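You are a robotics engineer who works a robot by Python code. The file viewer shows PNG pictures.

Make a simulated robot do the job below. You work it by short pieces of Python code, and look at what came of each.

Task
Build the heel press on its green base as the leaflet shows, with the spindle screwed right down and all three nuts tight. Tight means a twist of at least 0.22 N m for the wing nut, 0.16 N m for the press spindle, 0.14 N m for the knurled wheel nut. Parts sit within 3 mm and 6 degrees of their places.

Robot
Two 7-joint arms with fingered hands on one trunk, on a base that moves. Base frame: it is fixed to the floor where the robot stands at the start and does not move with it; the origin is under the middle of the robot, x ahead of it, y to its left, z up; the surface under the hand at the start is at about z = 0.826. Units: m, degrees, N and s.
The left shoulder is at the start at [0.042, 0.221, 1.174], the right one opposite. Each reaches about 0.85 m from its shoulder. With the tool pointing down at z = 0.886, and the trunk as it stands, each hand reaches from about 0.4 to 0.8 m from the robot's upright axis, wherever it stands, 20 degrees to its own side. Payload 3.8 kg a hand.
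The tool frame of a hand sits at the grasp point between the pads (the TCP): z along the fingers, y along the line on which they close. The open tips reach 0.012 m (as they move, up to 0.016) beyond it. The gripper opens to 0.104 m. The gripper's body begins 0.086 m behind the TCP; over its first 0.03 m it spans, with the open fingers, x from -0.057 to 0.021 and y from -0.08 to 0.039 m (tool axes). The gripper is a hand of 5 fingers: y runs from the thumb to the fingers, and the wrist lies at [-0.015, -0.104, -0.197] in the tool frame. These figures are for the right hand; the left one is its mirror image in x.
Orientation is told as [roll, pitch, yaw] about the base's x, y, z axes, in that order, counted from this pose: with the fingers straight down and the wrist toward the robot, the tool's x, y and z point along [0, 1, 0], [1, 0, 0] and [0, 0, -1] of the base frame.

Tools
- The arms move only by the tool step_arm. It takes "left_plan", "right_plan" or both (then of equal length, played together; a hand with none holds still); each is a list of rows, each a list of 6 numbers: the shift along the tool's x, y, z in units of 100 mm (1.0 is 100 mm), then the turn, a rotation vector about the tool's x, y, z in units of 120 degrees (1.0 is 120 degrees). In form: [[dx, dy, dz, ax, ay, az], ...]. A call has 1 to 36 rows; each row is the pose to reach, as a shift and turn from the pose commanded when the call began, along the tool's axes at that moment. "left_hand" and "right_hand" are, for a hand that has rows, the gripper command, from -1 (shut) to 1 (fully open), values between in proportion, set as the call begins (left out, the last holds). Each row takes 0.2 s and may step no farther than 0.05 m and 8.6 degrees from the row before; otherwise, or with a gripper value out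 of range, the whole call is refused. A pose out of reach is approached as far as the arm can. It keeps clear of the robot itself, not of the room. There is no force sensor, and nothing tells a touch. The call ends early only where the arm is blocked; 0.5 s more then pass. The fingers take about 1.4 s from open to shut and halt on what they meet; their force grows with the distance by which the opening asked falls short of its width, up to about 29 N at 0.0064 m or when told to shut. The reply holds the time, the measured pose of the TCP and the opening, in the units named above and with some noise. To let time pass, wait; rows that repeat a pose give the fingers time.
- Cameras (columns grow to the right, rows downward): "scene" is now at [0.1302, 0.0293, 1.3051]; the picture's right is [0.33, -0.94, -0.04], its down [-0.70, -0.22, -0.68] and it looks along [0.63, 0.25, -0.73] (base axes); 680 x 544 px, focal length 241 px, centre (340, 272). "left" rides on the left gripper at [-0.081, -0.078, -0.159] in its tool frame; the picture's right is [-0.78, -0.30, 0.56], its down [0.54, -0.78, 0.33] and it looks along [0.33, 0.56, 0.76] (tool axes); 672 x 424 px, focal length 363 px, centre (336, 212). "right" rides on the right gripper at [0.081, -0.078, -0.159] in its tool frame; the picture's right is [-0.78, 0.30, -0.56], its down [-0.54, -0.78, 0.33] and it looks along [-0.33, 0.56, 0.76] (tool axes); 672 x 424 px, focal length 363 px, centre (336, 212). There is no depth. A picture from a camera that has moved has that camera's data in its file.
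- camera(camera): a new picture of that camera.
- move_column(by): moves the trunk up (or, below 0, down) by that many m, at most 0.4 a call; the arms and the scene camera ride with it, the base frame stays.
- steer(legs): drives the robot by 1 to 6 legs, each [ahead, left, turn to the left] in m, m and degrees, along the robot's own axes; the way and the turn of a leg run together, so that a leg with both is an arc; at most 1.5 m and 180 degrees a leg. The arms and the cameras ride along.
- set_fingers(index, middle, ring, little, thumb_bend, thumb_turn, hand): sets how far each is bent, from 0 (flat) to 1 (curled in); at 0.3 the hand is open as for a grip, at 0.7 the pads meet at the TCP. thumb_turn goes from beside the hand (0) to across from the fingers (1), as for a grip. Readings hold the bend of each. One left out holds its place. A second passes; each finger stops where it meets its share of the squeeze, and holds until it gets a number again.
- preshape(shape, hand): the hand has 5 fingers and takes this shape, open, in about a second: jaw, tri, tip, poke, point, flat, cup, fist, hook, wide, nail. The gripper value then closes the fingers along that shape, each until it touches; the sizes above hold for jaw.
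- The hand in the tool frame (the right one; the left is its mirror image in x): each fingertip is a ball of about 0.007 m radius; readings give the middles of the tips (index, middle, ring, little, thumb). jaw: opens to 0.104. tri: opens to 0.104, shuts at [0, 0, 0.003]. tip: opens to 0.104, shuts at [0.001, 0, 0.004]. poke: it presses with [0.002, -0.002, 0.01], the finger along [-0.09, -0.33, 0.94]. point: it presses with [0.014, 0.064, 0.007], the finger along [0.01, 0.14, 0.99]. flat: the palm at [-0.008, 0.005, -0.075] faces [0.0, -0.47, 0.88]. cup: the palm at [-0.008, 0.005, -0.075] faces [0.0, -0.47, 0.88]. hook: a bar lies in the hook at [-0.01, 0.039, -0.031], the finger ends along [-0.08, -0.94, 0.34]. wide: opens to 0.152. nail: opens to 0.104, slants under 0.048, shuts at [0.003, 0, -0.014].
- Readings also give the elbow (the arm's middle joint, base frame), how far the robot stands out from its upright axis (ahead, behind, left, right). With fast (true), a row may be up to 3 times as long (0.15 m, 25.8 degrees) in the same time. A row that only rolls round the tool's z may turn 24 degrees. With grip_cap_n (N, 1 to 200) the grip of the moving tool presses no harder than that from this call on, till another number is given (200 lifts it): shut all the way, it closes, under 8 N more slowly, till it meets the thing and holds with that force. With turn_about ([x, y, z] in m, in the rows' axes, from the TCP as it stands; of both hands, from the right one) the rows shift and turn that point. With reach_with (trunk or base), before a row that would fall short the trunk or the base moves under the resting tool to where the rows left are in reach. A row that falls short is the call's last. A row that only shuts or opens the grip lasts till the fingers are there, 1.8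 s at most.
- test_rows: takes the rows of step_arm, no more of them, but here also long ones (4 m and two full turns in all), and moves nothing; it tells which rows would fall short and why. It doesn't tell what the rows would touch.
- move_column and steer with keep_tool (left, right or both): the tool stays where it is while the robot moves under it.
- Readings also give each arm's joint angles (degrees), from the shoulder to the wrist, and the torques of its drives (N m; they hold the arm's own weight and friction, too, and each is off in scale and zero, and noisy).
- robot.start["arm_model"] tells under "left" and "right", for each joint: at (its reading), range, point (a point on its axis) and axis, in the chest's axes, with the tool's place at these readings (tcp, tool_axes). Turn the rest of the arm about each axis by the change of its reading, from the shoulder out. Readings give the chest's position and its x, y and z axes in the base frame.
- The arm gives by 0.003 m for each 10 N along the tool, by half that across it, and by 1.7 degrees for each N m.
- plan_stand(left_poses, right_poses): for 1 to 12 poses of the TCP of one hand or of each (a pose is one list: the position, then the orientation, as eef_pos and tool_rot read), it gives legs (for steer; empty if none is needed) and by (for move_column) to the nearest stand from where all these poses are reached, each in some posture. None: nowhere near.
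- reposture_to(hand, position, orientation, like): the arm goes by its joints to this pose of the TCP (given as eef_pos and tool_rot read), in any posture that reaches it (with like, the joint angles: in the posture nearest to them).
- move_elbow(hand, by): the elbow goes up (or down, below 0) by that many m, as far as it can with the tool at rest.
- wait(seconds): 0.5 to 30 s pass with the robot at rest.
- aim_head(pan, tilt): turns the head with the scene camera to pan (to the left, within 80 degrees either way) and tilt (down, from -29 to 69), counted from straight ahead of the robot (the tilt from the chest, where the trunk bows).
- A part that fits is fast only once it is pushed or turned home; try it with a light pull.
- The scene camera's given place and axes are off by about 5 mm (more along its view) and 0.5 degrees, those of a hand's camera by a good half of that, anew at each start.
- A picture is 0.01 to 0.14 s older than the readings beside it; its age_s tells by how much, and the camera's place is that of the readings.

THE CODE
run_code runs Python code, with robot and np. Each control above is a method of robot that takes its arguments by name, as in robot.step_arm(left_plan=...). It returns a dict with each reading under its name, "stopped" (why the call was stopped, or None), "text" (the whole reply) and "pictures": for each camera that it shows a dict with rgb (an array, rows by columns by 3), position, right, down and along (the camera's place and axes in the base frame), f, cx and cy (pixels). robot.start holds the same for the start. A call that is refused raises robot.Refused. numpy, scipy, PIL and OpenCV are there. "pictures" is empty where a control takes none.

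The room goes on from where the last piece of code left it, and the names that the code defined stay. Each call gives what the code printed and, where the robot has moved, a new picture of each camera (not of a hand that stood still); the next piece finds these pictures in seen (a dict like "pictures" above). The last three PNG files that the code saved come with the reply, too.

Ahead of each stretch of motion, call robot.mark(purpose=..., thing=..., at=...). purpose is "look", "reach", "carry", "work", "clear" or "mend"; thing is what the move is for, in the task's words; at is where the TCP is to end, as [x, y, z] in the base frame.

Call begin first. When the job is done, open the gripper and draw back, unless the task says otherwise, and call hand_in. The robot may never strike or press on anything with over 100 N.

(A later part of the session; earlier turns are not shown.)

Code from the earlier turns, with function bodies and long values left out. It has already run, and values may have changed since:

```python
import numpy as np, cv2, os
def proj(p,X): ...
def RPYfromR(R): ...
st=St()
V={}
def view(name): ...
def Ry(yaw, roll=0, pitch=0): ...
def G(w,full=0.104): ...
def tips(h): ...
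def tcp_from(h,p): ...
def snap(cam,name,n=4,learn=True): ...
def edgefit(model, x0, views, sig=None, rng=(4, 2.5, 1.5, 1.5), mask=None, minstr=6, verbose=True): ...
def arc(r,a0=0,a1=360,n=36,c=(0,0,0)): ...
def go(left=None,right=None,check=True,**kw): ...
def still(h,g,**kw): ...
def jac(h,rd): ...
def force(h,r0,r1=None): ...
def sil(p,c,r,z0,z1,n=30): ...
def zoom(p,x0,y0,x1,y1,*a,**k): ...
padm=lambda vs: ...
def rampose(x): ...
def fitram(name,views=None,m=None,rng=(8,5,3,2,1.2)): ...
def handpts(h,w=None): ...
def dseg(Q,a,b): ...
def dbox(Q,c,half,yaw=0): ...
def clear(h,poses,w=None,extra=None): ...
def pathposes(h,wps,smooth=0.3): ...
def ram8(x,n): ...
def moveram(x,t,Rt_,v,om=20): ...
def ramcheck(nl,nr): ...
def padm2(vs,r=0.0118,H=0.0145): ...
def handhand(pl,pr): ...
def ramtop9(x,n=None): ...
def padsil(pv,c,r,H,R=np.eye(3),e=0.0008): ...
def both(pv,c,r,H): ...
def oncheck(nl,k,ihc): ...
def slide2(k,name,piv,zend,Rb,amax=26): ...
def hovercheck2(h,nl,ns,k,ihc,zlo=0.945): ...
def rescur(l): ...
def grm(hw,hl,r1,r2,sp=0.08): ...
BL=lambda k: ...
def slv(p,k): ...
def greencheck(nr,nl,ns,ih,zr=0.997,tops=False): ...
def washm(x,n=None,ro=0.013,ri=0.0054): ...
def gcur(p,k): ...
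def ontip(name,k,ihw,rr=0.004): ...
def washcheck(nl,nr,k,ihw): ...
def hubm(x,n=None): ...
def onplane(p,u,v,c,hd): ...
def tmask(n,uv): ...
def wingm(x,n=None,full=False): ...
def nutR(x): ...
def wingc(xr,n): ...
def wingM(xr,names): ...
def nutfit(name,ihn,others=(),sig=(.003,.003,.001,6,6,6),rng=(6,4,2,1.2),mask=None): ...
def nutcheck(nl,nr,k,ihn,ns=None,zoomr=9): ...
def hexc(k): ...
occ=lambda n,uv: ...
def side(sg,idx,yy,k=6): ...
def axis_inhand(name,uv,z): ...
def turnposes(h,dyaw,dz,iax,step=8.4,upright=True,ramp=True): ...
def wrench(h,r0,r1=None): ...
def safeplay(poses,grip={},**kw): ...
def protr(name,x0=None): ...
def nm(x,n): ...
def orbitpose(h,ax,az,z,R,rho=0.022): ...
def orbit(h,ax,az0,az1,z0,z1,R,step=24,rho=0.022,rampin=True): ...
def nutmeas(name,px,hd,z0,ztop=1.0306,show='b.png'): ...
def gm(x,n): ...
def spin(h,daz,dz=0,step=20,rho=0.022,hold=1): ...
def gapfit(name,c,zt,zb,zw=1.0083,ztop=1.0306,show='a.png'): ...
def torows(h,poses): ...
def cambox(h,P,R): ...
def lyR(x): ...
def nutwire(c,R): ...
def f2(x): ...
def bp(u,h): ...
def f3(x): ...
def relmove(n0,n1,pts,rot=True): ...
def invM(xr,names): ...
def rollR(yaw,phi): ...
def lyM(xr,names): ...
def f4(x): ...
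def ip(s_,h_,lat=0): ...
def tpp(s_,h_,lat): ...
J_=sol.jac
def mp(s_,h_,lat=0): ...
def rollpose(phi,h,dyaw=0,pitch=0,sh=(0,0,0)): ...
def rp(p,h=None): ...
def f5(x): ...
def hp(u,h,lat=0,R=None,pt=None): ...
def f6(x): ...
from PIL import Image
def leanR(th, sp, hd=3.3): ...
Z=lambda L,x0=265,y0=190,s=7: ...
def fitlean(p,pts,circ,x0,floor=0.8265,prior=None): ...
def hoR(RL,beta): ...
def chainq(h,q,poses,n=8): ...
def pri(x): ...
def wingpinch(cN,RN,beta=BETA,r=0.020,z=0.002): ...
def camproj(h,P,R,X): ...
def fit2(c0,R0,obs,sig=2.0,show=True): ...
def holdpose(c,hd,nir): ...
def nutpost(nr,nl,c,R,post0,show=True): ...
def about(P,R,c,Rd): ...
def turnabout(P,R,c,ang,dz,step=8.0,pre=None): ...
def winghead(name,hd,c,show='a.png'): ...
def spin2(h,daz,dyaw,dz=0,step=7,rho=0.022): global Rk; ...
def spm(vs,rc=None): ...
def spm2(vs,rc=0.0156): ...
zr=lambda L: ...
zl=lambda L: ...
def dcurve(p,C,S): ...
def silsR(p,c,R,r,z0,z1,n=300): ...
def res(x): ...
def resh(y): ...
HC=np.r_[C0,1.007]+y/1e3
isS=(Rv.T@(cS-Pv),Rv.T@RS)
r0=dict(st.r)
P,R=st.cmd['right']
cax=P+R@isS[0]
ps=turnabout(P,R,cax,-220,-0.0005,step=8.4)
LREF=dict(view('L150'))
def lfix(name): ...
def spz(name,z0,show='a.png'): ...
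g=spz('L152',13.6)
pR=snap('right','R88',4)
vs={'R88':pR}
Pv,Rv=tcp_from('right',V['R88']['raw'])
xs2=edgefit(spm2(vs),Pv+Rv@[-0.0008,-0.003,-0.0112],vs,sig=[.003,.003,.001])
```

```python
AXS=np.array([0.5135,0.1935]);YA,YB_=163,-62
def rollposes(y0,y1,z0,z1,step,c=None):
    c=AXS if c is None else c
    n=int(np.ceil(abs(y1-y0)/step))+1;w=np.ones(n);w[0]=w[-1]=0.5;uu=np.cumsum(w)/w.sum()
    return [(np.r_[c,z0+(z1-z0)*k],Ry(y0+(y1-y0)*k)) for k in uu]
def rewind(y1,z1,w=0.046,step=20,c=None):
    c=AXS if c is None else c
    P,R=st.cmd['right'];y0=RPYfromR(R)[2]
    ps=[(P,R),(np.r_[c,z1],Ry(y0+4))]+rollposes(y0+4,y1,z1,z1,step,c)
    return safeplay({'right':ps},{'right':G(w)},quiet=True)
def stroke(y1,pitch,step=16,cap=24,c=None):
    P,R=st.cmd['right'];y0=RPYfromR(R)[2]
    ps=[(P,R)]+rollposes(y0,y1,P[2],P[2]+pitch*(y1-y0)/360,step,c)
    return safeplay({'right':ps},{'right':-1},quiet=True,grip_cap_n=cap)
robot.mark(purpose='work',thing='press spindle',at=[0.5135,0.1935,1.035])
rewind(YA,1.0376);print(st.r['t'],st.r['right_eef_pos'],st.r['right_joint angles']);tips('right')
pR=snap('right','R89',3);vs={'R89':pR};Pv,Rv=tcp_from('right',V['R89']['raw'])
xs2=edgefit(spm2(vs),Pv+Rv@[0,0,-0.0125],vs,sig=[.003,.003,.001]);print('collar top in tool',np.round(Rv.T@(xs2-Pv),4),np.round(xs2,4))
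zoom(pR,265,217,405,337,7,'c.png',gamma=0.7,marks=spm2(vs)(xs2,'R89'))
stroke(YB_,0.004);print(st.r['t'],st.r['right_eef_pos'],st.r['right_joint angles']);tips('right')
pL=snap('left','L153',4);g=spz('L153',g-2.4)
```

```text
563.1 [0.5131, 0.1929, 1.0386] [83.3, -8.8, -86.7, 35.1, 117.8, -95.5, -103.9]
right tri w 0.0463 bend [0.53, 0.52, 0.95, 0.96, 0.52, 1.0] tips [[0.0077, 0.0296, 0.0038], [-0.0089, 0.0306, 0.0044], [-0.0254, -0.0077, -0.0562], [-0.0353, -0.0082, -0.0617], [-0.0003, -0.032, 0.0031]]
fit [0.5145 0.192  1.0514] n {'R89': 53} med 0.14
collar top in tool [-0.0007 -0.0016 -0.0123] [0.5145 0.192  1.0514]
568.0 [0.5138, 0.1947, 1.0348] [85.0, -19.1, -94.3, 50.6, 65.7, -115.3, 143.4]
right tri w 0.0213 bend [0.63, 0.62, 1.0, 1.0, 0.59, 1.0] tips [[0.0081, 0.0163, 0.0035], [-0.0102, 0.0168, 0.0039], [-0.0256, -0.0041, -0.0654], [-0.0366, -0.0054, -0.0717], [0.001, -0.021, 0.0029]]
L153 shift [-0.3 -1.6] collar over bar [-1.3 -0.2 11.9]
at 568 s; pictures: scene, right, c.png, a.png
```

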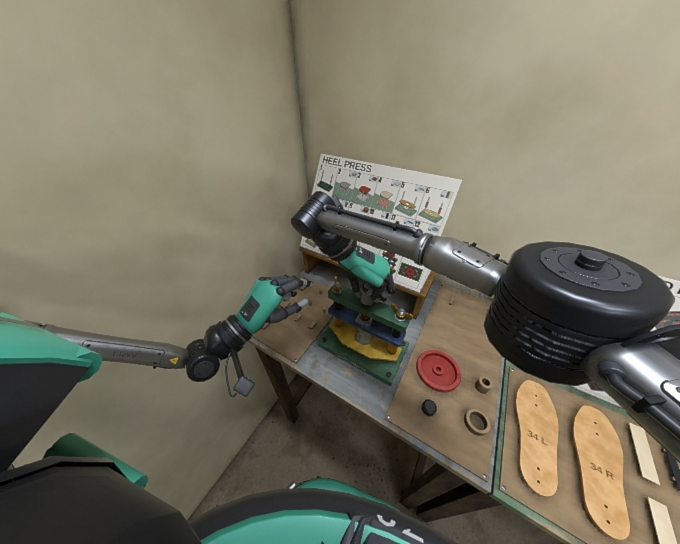

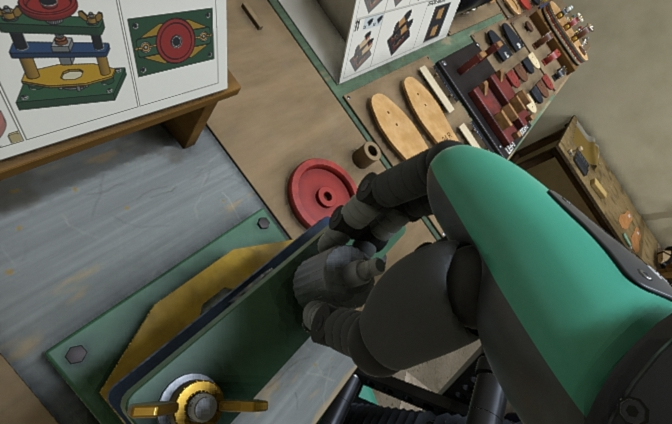

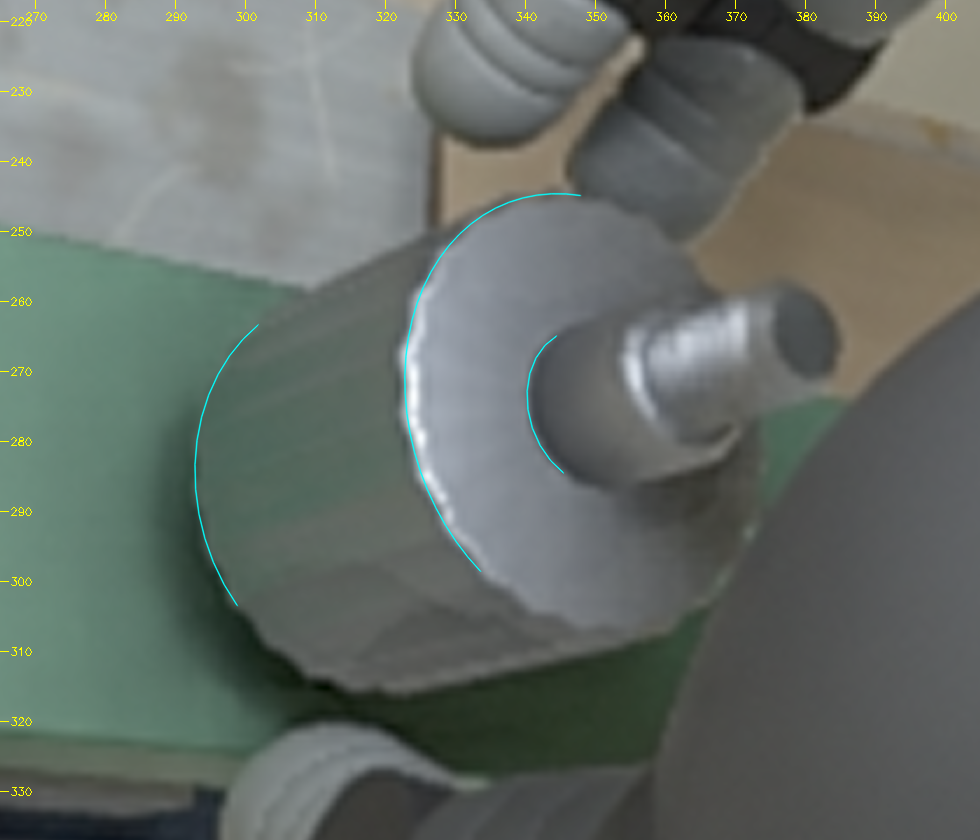

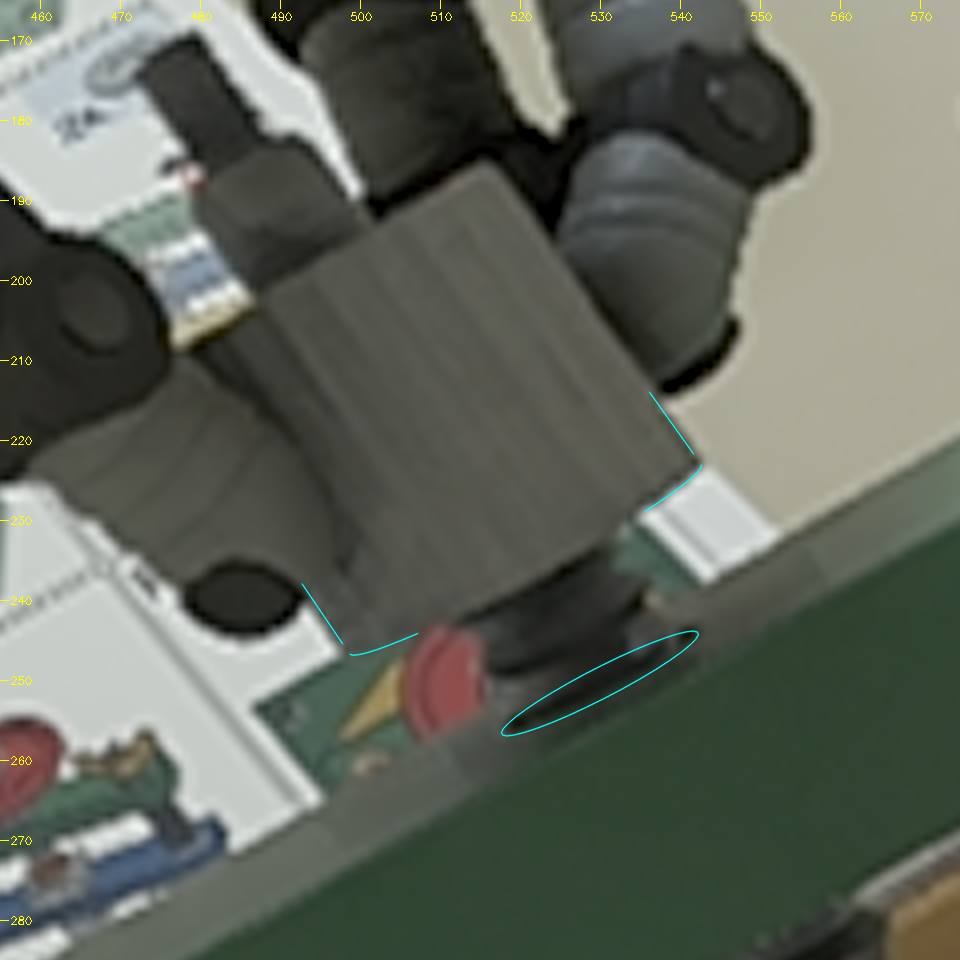

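```python
YA,YB_=161,-60
for k in range(4):
    rewind(YA,1.0054+g/1e3+0.0305-0.0125)
    stroke(YB_,0.004);print(st.r['t'],st.r['right_joint angles'],st.r['right_width'])
    pL=snap('left','L154',4);g1=spz('L154',g-2.4);d=g-g1;g=g1
    if d<1.7:break
```

```text
576.9 [84.0, -18.6, -93.7, 51.8, 63.7, -115.2, 142.1] 0.0215
L154 shift [0.5 0. ] collar over bar [-1.2 -0.1  9.1]
586.3 [83.0, -18.5, -93.3, 51.9, 62.4, -114.9, 142.3] 0.0212
L154 shift [ 0.2 -1.1] collar over bar [-1.1 -0.4  6.8]
595.5 [82.6, -18.6, -93.2, 51.7, 61.7, -114.9, 141.8] 0.0194
L154 shift [-0.2 -0.7] collar over bar [-1.1 -0.2  4.3]
604.1 [82.5, -18.3, -93.0, 52.0, 61.9, -114.9, 141.9] 0.0215
L154 shift [ 0.7 -1. ] collar over bar [-0.8 -0.9  1.7]
at 604 s; pictures: scene, right, a.png
```

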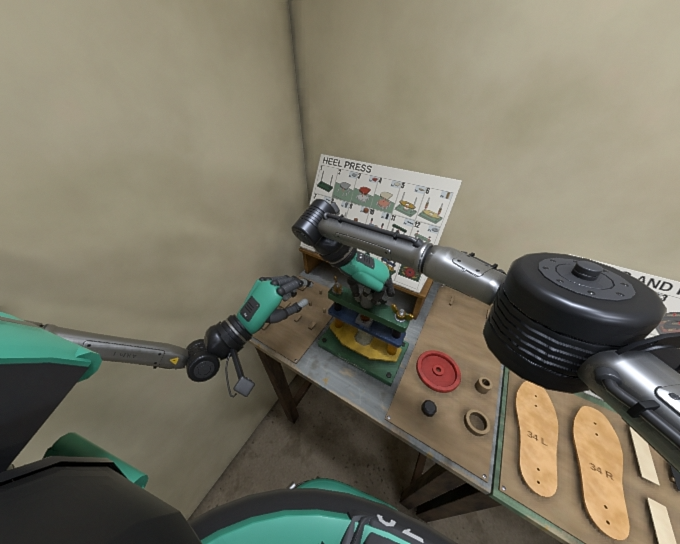

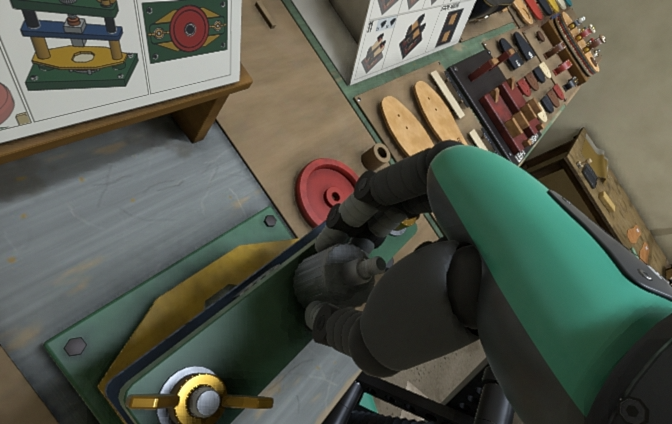

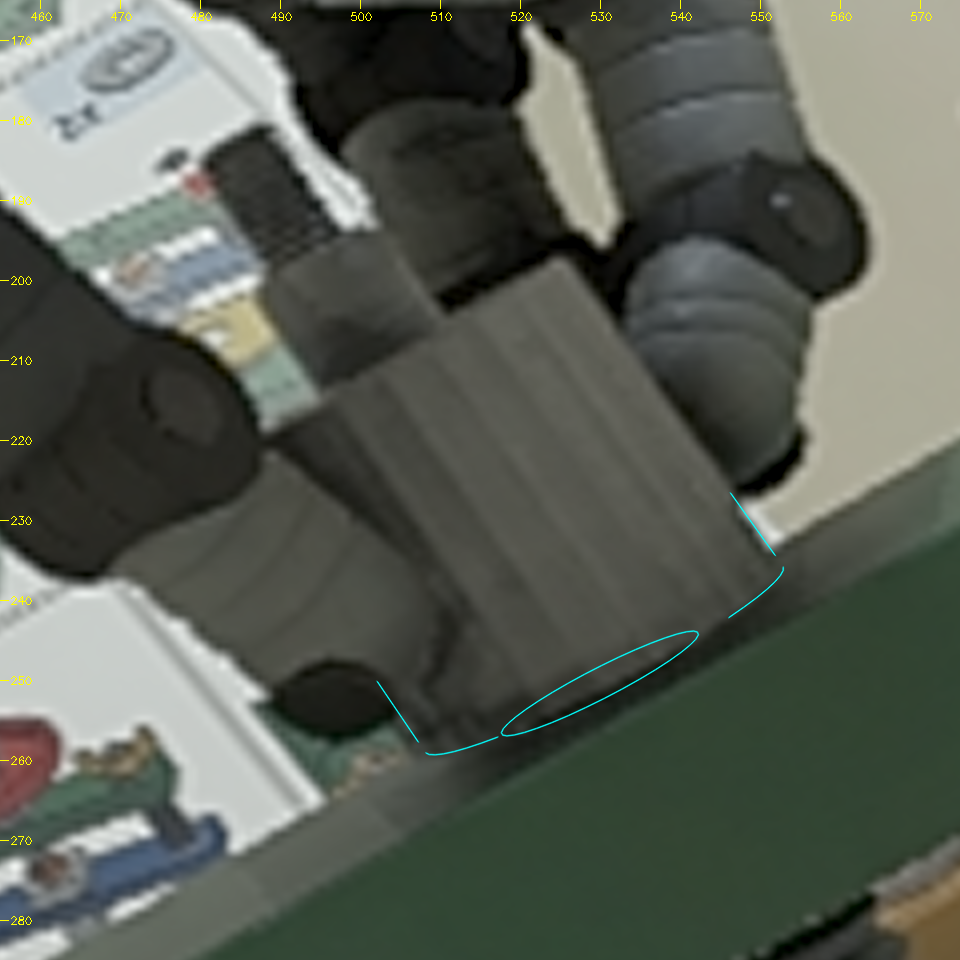

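```python
print([l[2]['right_joint torques'][-1] for l in st.log[-11:]])
def avgr(n=8):
    T=[];
    for i in range(n):
        r=robot.camera(camera='right');T.append(r['right_joint torques'])
    o={k:v for k,v in r.items() if k not in('pictures','text')};o['right_joint torques']=list(np.mean(T,0));o['sd']=np.std(T,0);return o
rE=avgr();print(np.round(rE['right_joint torques'],2),np.round(rE['sd'],2))
rewind(YA,1.0054+g/1e3+0.0305-0.0120)
stroke(YA-90,0.004,cap=17)
rA=avgr();print(np.round(rA['right_joint torques'],2),st.r['right_joint angles']);tips('right')
P_,R_,J_=jac('right',rA);print(np.round(J_,3))
pL=snap('left','L155',4);g=spz('L155',g-1.0)
pR=snap('right','R90',4);zoom(pR,285,235,395,325,9,'b.png',gamma=0.6)
```

```text
[0.17, 0.25, 0.12, 0.26, 0.17, 0.24, 0.22, 0.16, 0.08, 0.18, 0.14]
Traceback (most recent call last):
  File "code300", line 7, in <module>
    rE=avgr();print(np.round(rE['right_joint torques'],2),np.round(rE['sd'],2))
  File "code300", line 5, in avgr
    r=robot.camera(camera='right');T.append(r['right_joint torques'])
                                            ~^^^^^^^^^^^^^^^^^^^^^^^
KeyError: 'right_joint torques'
at 604 s; pictures: none, as the robot has not moved
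```

```python
rewind(YA,1.0054+g/1e3+0.0305-0.0120)
stroke(YA-90,0.004,cap=17)
rA=dict(st.r);print(rA['right_joint torques'],st.r['right_joint angles']);tips('right')
P_,R_,J_=jac('right',rA);print(np.round(J_,3))
pL=snap('left','L155',4);g=spz('L155',g-1.0)
pR=snap('right','R90',4);zoom(pR,285,235,395,325,9,'b.png',gamma=0.6)
```

```text
[24.0, 1.27, 10.91, -1.12, -0.52, 0.32, 0.14] [94.2, 19.8, -106.1, 95.4, 73.9, -40.3, 28.7]
right tri w 0.0229 bend [0.61, 0.61, 1.0, 1.0, 0.6, 1.0] tips [[0.0092, 0.018, 0.0041], [-0.0105, 0.0187, 0.004], [-0.0252, -0.0053, -0.0652], [-0.0371, -0.0066, -0.0703], [-0.0001, -0.0207, 0.0034]]
[[ 0.266  0.07   0.441  0.255 -0.967  0.   ]
 [ 0.42  -0.33   0.017  0.052  0.013 -0.999]
 [ 0.003  0.291  0.452  0.995 -0.088  0.05 ]
 [-0.48   0.042 -0.024 -0.025  0.264  0.964]
 [-0.162 -0.005 -0.019  0.004  0.965 -0.264]
 [-0.045  0.194  0.098  0.953  0.076  0.292]
 [-0.029  0.023  0.009  0.198  0.572 -0.796]]
L155 shift [ 0.3 -0.1] collar over bar [-1.1 -0.3 -1.5]
at 612 s; pictures: scene, right, a.png, b.png
```

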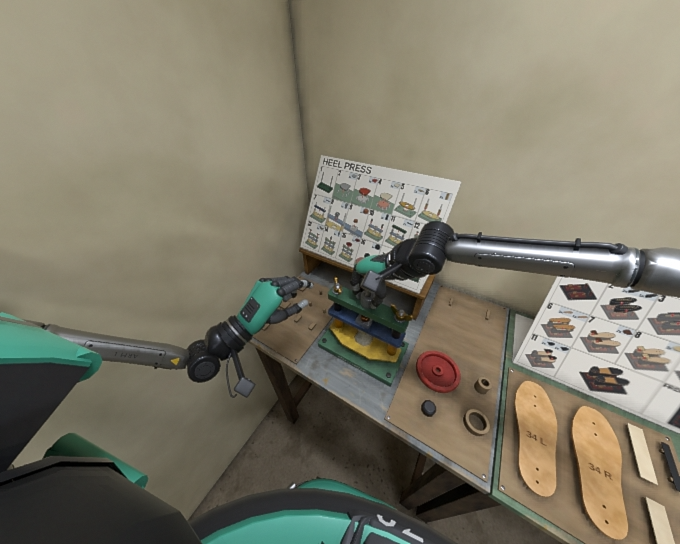

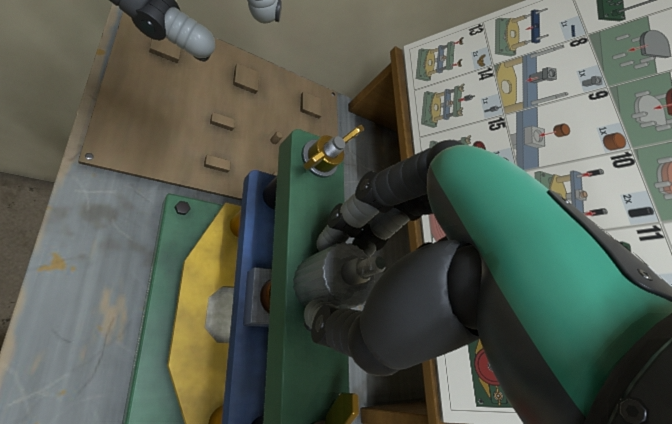

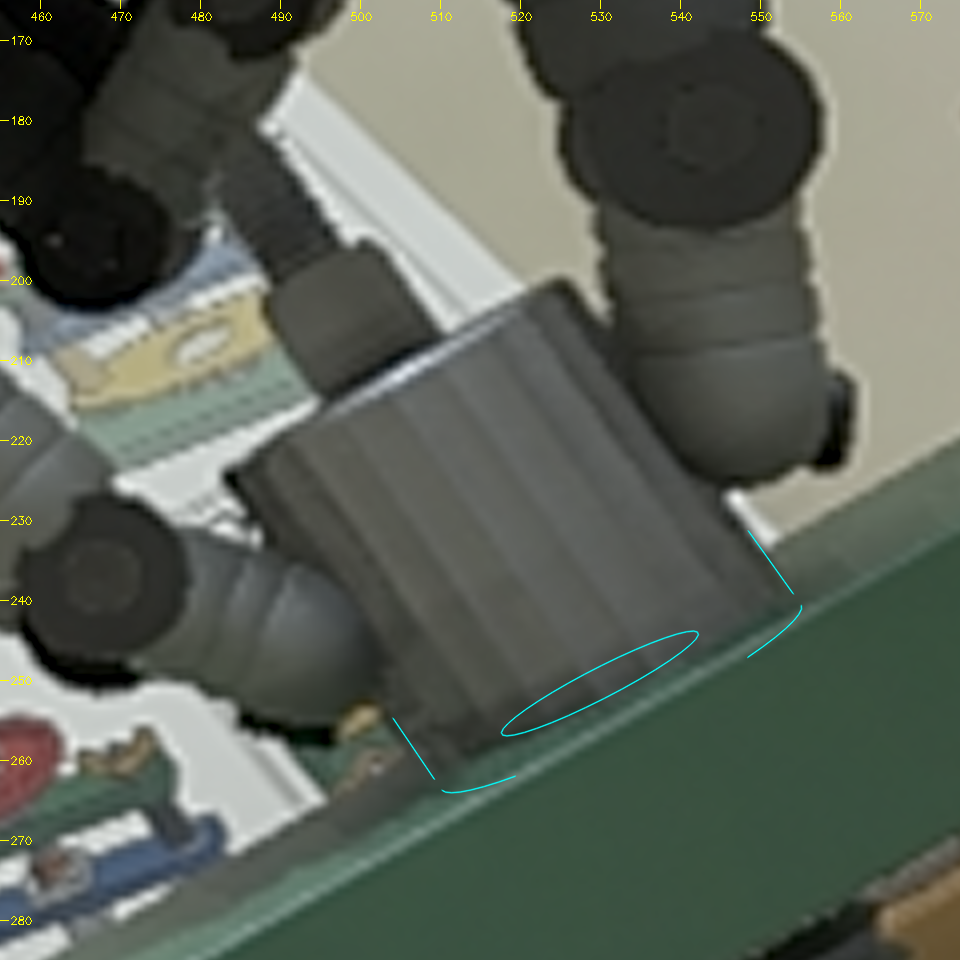

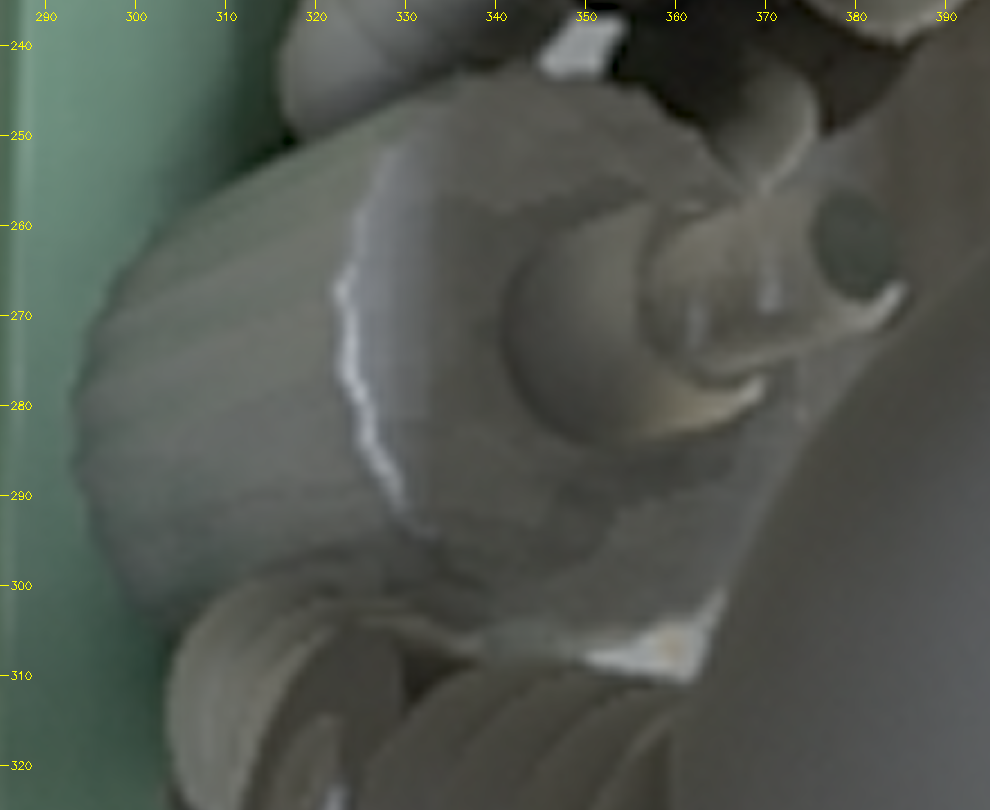

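```python
def twiststep(dy,dz=0.0,step=7):
    P,R=st.cmd['right'];y0=RPYfromR(R)[2];ps=rollposes(y0,y0+dy,P[2],P[2]+dz,step,c=P[:2])
    safeplay({'right':ps},quiet=True);r=st.r
    print('yaw %.0f'%(y0+dy),'meas',r['right_tool_rot'],'tq',r['right_joint torques'],'w',r['right_width'],'tips',np.round(np.array(r['right_fingertips'])[[0,1,4]]*1e3,1).tolist())
    return r['right_joint torques'][-1]
for k in range(4):
    t7=twiststep(-20,-0.0001);pR=snap('right','R91_%d'%k,3);pL=snap('left','L156_%d'%k,3)
    print('  wrench',wrench('right',rA))
    if t7>0.16+0.8*0.24:break
ims=[zoom(view(n),285,235,395,325,4.5,gamma=0.6) for n in ['R90']+['R91_%d'%i for i in range(k+1)]]
while len(ims)<6:ims.append(ims[0]*0)
Image.fromarray(np.vstack([np.hstack(ims[:3]),np.hstack(ims[3:])])).save('b.png')
ims=[zoom(lfix(n)[0],470,185,570,275,4.5,gamma=0.6) for n in ['L155']+['L156_%d'%i for i in range(k+1)]]
while len(ims)<6:ims.append(ims[0]*0)
Image.fromarray(np.vstack([np.hstack(ims[:3]),np.hstack(ims[3:])])).save('a.png')
```

```text
yaw 51 meas [0.3, -0.2, 51.3] tq [22.49, 1.72, 10.86, -2.09, -0.77, -0.42, 0.11] w 0.023 tips [[9.2, 18.0, 4.1], [-8.7, 18.8, 3.6], [-0.1, -20.7, 3.4]]
  wrench [-1.96  0.94  2.18  0.03  0.04  0.11]
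yaw 31 meas [0.2, -0.2, 31.1] tq [21.86, 1.8, 9.81, -1.13, -0.8, -0.88, 0.21] w 0.0222 tips [[9.2, 18.0, 4.1], [-8.7, 17.9, 3.7], [-3.5, -19.8, 3.3]]
  wrench [-1.41  2.73  1.92  0.03  0.12  0.3 ]
yaw 11 meas [-0.1, -0.2, 11.1] tq [22.04, -0.82, 11.38, -0.4, -0.4, 0.63, 0.42] w 0.0221 tips [[9.2, 18.0, 4.1], [-9.0, 15.5, 3.4], [-3.4, -19.8, 1.8]]
  wrench [ 1.47 -2.48  1.66  0.02  0.06  0.28]
at 615 s; pictures: scene, right, b.png, a.png
```

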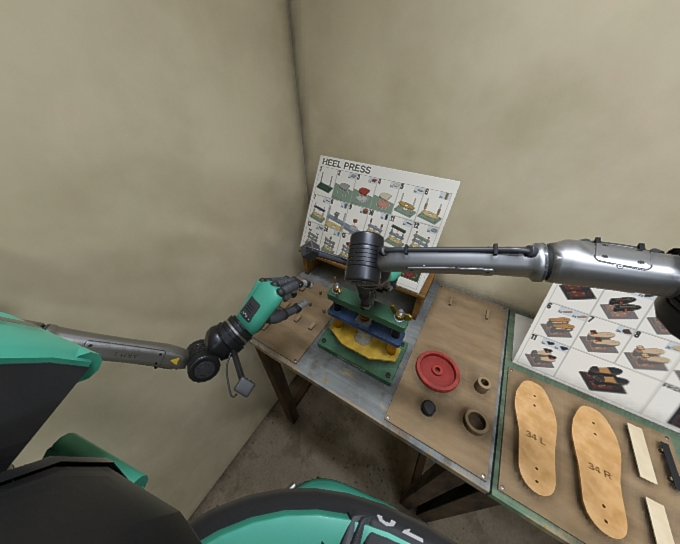

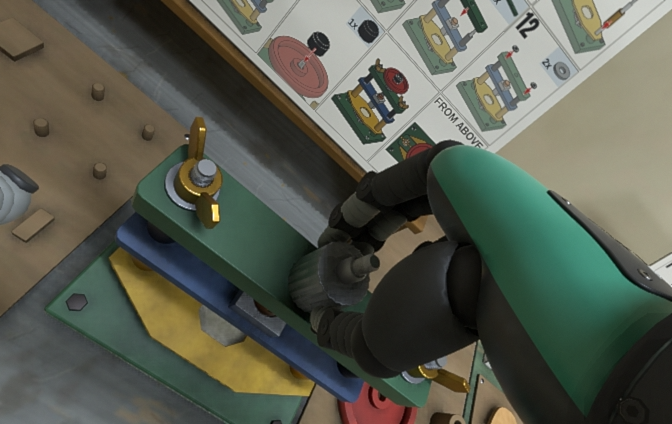

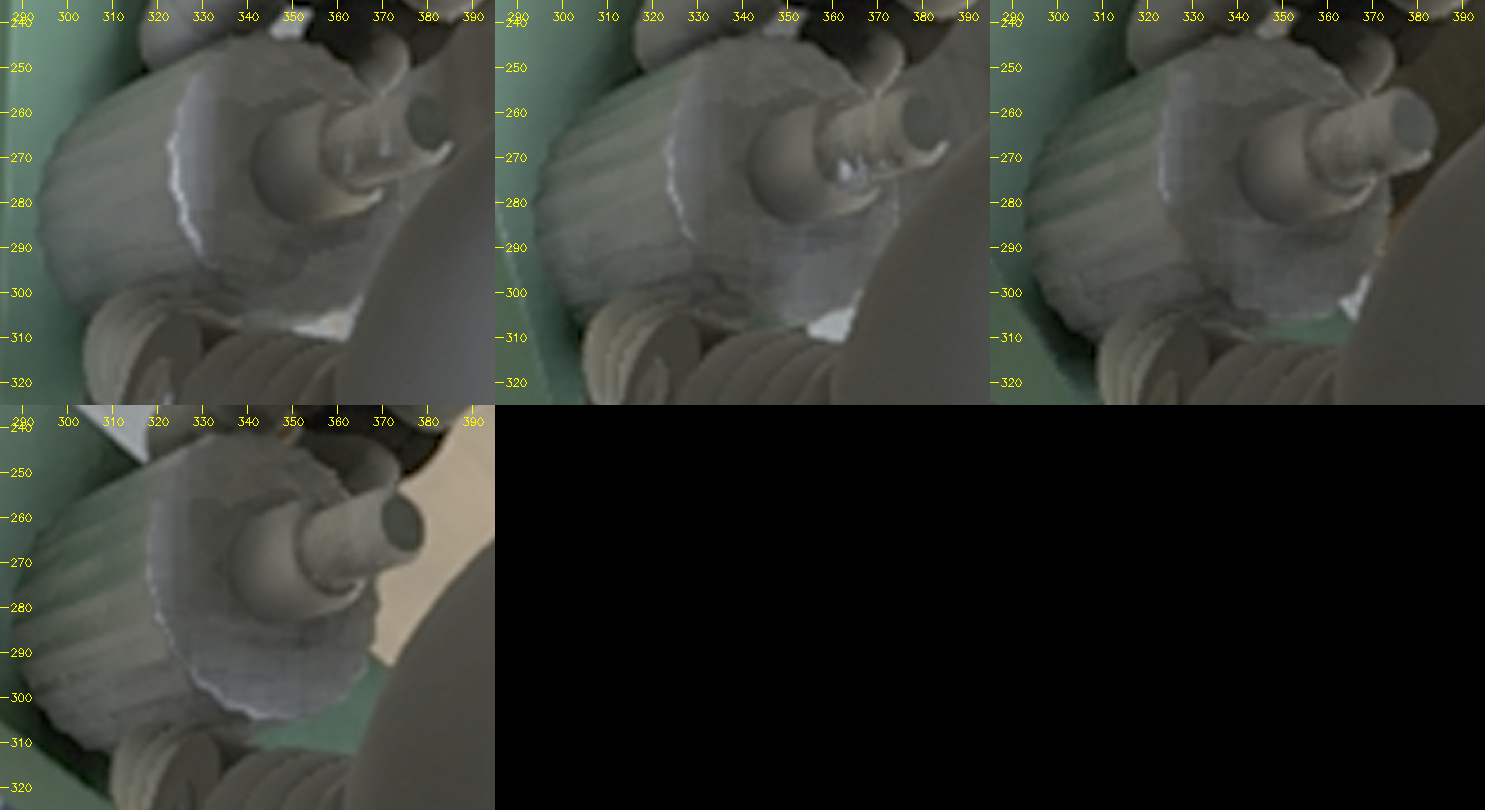

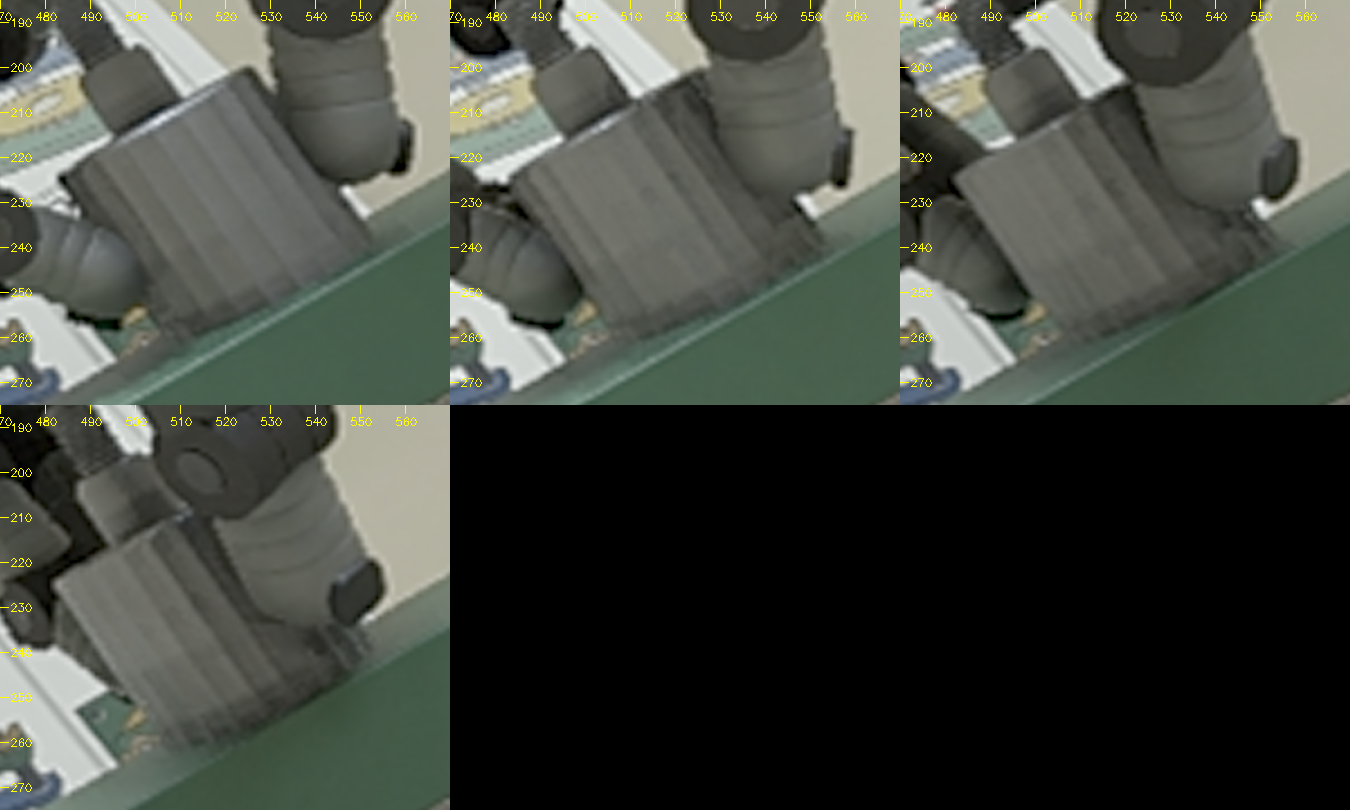

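```python
P,R=st.cmd['right'];ps=rollposes(11,-3,P[2],P[2],5,c=P[:2])
safeplay({'right':ps},{'right':-1},quiet=True,grip_cap_n=21);rT=dict(st.r)
print(rT['right_joint torques'],np.round(np.array(rT['right_fingertips'])[[0,1,4]]*1e3,1).tolist(),wrench('right',rA))
pR=snap('right','R92',3);pL=snap('left','L157',3)
robot.mark(purpose='clear',thing='press spindle',at=list(map(float,P+[0,0,0.06])))
still('right',G(0.06),quiet=True);rO=dict(st.r)
print(rO['right_joint torques'],'wrench that was held',wrench('right',rO,rT))
pR=snap('right','R93',4);pL=snap('left','L158',4)
zoom(lfix('L158')[0],455,165,575,285,8,'a.png',gamma=0.6);zoom(pR,285,235,395,325,9,'b.png',gamma=0.6)
```

```text
[22.64, -1.08, 12.78, -1.13, -1.3, 1.58, 0.54] [[8.1, 18.8, 4.6], [-9.8, 14.8, 2.6], [-3.4, -19.8, 1.8]] [-1.51 -7.43  1.86  0.01  0.06  0.17]
[22.09, 0.83, 10.5, -0.5, -0.62, -0.2, 0.17] wrench that was held [-1.86 -8.85  1.29 -0.   -0.03  0.07]
at 618 s; pictures: scene, right, a.png, b.png
```

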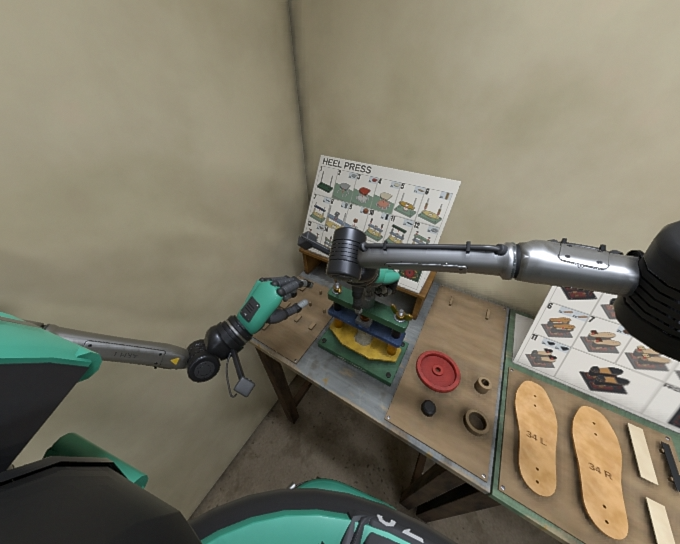

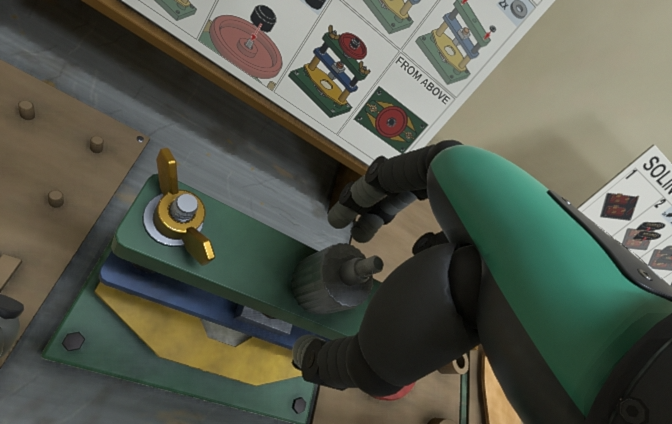

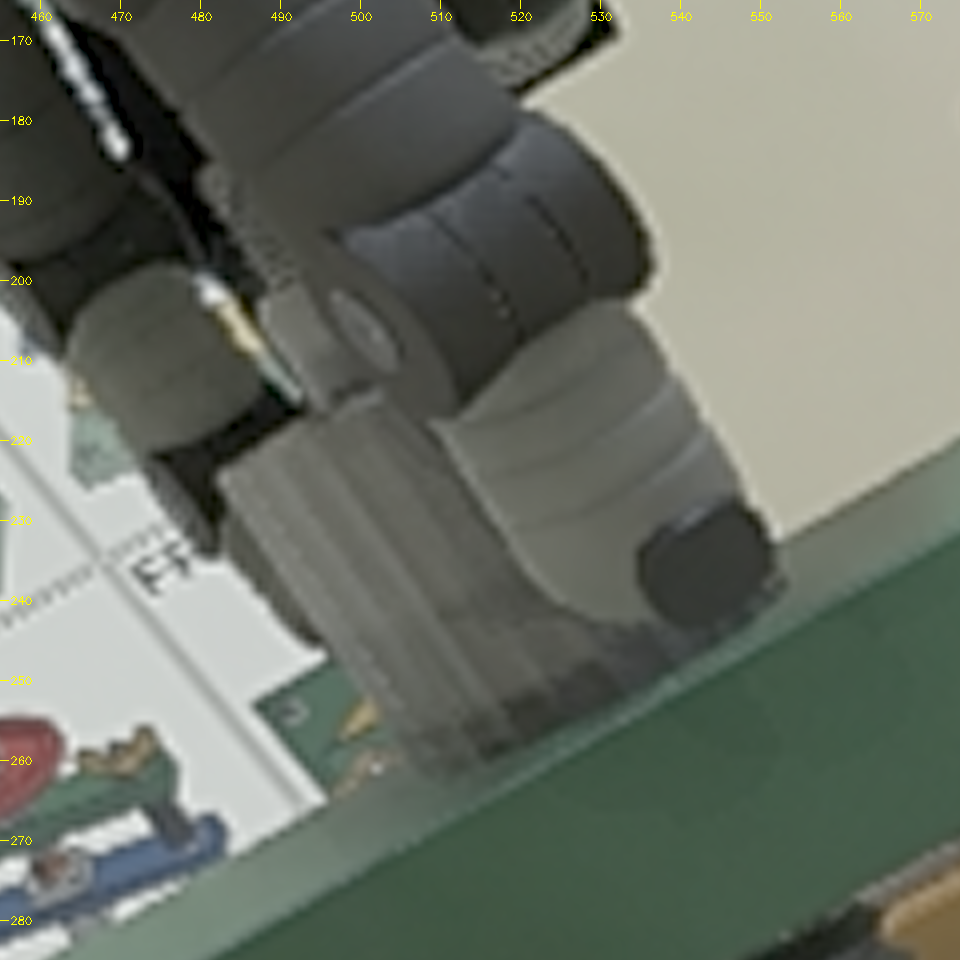

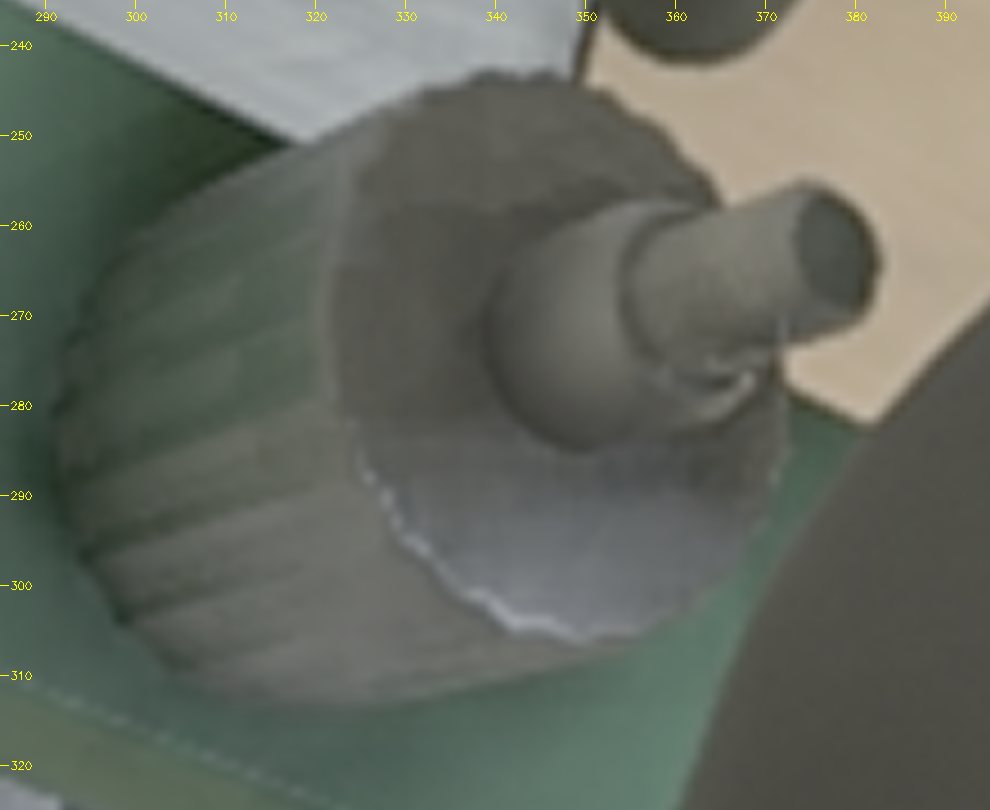

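```python
from scipy.ndimage import map_coordinates,gaussian_filter1d
def unroll(p,c,r,azs,zs):
    A,Zz=np.meshgrid(np.radians(azs),zs);X=np.stack([c[0]+r*np.cos(A),c[1]+r*np.sin(A),Zz],-1);uv=proj(p,X.reshape(-1,3)).reshape(*A.shape,2)
    return np.stack([map_coordinates(np.asarray(p['rgb'],np.float32)[...,k],[uv[...,1],uv[...,0]],order=3,mode='nearest') for k in range(3)],-1)
cLs=np.r_[HC[:2]+[-0.0011,-0.0002]];azc=np.degrees(np.arctan2(*(LREF['position'][:2]-cLs)[::-1]));print(azc)
azs=np.arange(azc-70,azc+70,0.25);zs=HC[2]+np.linspace(0.029,0.002,90)
def strip(n):
    im=unroll(lfix(n)[0],cLs,0.0156,azs,zs).mean(-1);hp_=im-gaussian_filter1d(im,40,axis=1);return np.clip(128+hp_*14,0,255)
names=['L155','L156_0','L156_1','L156_2','L157','L158']
out=np.vstack([np.vstack([strip(n),np.full((4,len(azs)),255)]) for n in names]).astype(np.uint8)
out=cv2.resize(out,None,fx=2,fy=1.6);Image.fromarray(out).save('a.png')
```

```text
166.4523790234954
at 618 s; pictures: a.png
```

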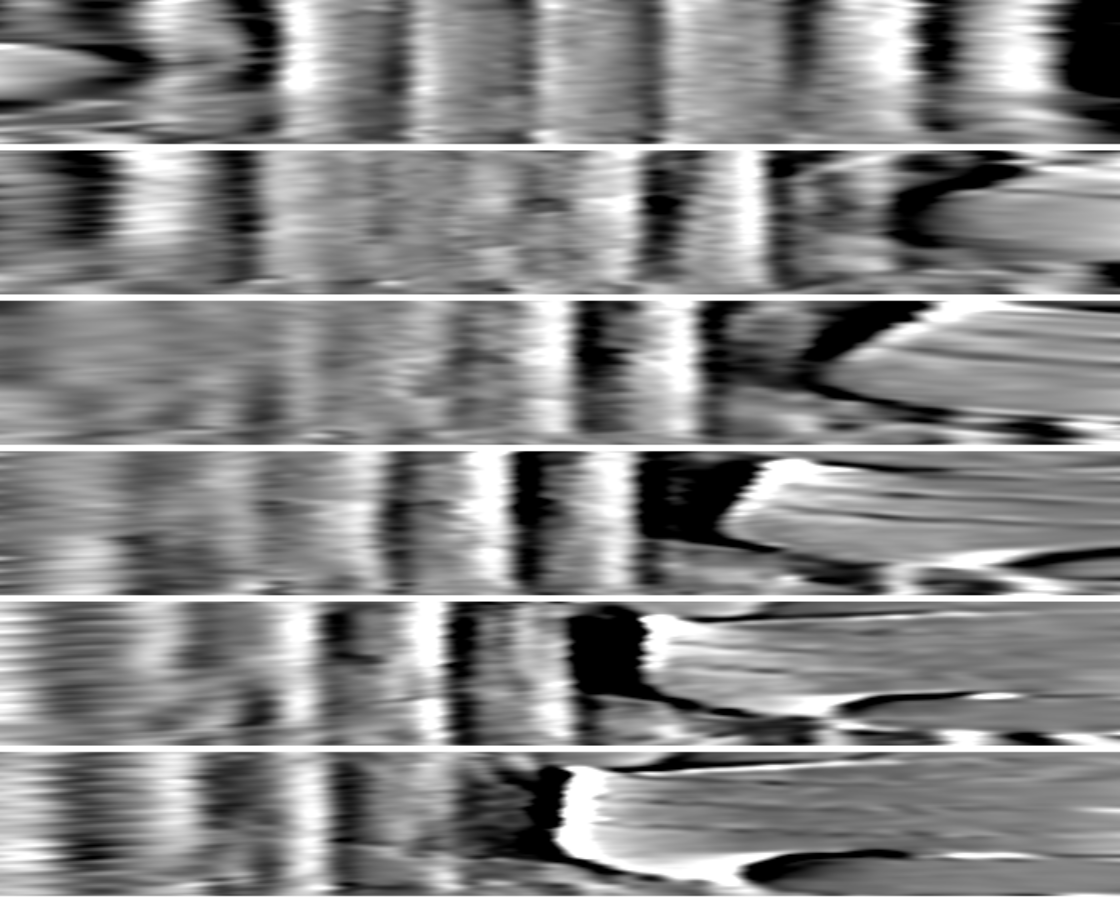

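```python
robot.mark(purpose='work',thing='press spindle',at=list(map(float,st.cmd['right'][0])))
still('right',-1,quiet=True,grip_cap_n=200);rB=dict(st.r);print('closed',rB['right_joint torques'],wrench('right',rO),np.round(np.array(rB['right_fingertips'])[[0,1,4]]*1e3,1).tolist())
snap('right','R94_0',3);snap('left','L159_0',3)
P,R=st.cmd['right'];zt=P[2];y=-3;sh=0;RT=[]
for k,(dy,ds) in enumerate([(-12,0.002),(-11,0.0005),(-11,0.0)]):
    ps=[(np.r_[AXS,zt]+Ry(y+dy*u_)[:,0]*(sh+ds*u_),Ry(y+dy*u_)) for u_ in (0.25,0.75,1.0)];y+=dy;sh+=ds
    safeplay({'right':ps},quiet=True);RT.append(dict(st.r))
    print(y,st.r['right_joint torques'],wrench('right',rO),np.round(np.array(st.r['right_fingertips'])[[0,1,4]]*1e3,1).tolist(),np.round((np.array(st.r['right_eef_pos'])-st.cmd['right'][0])@st.cmd['right'][1]*1e3,1))
    snap('right','R94_%d'%(k+1),3);snap('left','L159_%d'%(k+1),3)
names=['L158']+['L159_%d'%i for i in range(4)]
out=np.vstack([np.vstack([strip(n),np.full((4,len(azs)),255)]) for n in names]).astype(np.uint8)
Image.fromarray(cv2.resize(out,None,fx=2,fy=1.6)).save('a.png')
ims=[zoom(view(n),285,235,395,325,5,gamma=0.6) for n in ['R94_%d'%i for i in range(4)]]
Image.fromarray(np.vstack([np.hstack(ims[:2]),np.hstack(ims[2:])])).save('b.png')
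```

```text
closed [22.06, -0.06, 10.28, -0.11, -0.58, -0.23, 0.22] [ 0.87 -0.1  -0.42  0.01  0.03  0.07] [[7.6, 17.6, 4.9], [-9.8, 17.2, 3.3], [-0.1, -21.8, 2.3]]
-15 [23.96, -0.91, 11.19, 0.61, -0.81, -0.01, 0.29] [ 2.01 -1.51 -4.14 -0.    0.04  0.08] [[8.7, 17.3, 3.9], [-8.7, 17.9, 3.8], [-4.0, -21.4, 1.1]] [-1.1  0.7  0.2]
-26 [23.35, -0.69, 10.37, 0.2, -0.82, -0.62, 0.41] [ 1.74  0.15 -3.99  0.02  0.08  0.29] [[8.9, 15.8, 3.8], [-8.0, 17.0, 4.2], [-7.2, -20.0, 1.5]] [0.5 1.1 0.6]
-37 [24.58, -1.67, 11.03, 0.18, -1.05, 0.44, 0.56] [ 0.41 -4.8  -3.96  0.01  0.05  0.31] [[8.9, 15.8, 3.8], [-10.0, 16.4, 2.7], [-7.2, -20.0, 1.5]] [-1.3  0.8  2.1]
at 623 s; pictures: scene, right, a.png, b.png
```

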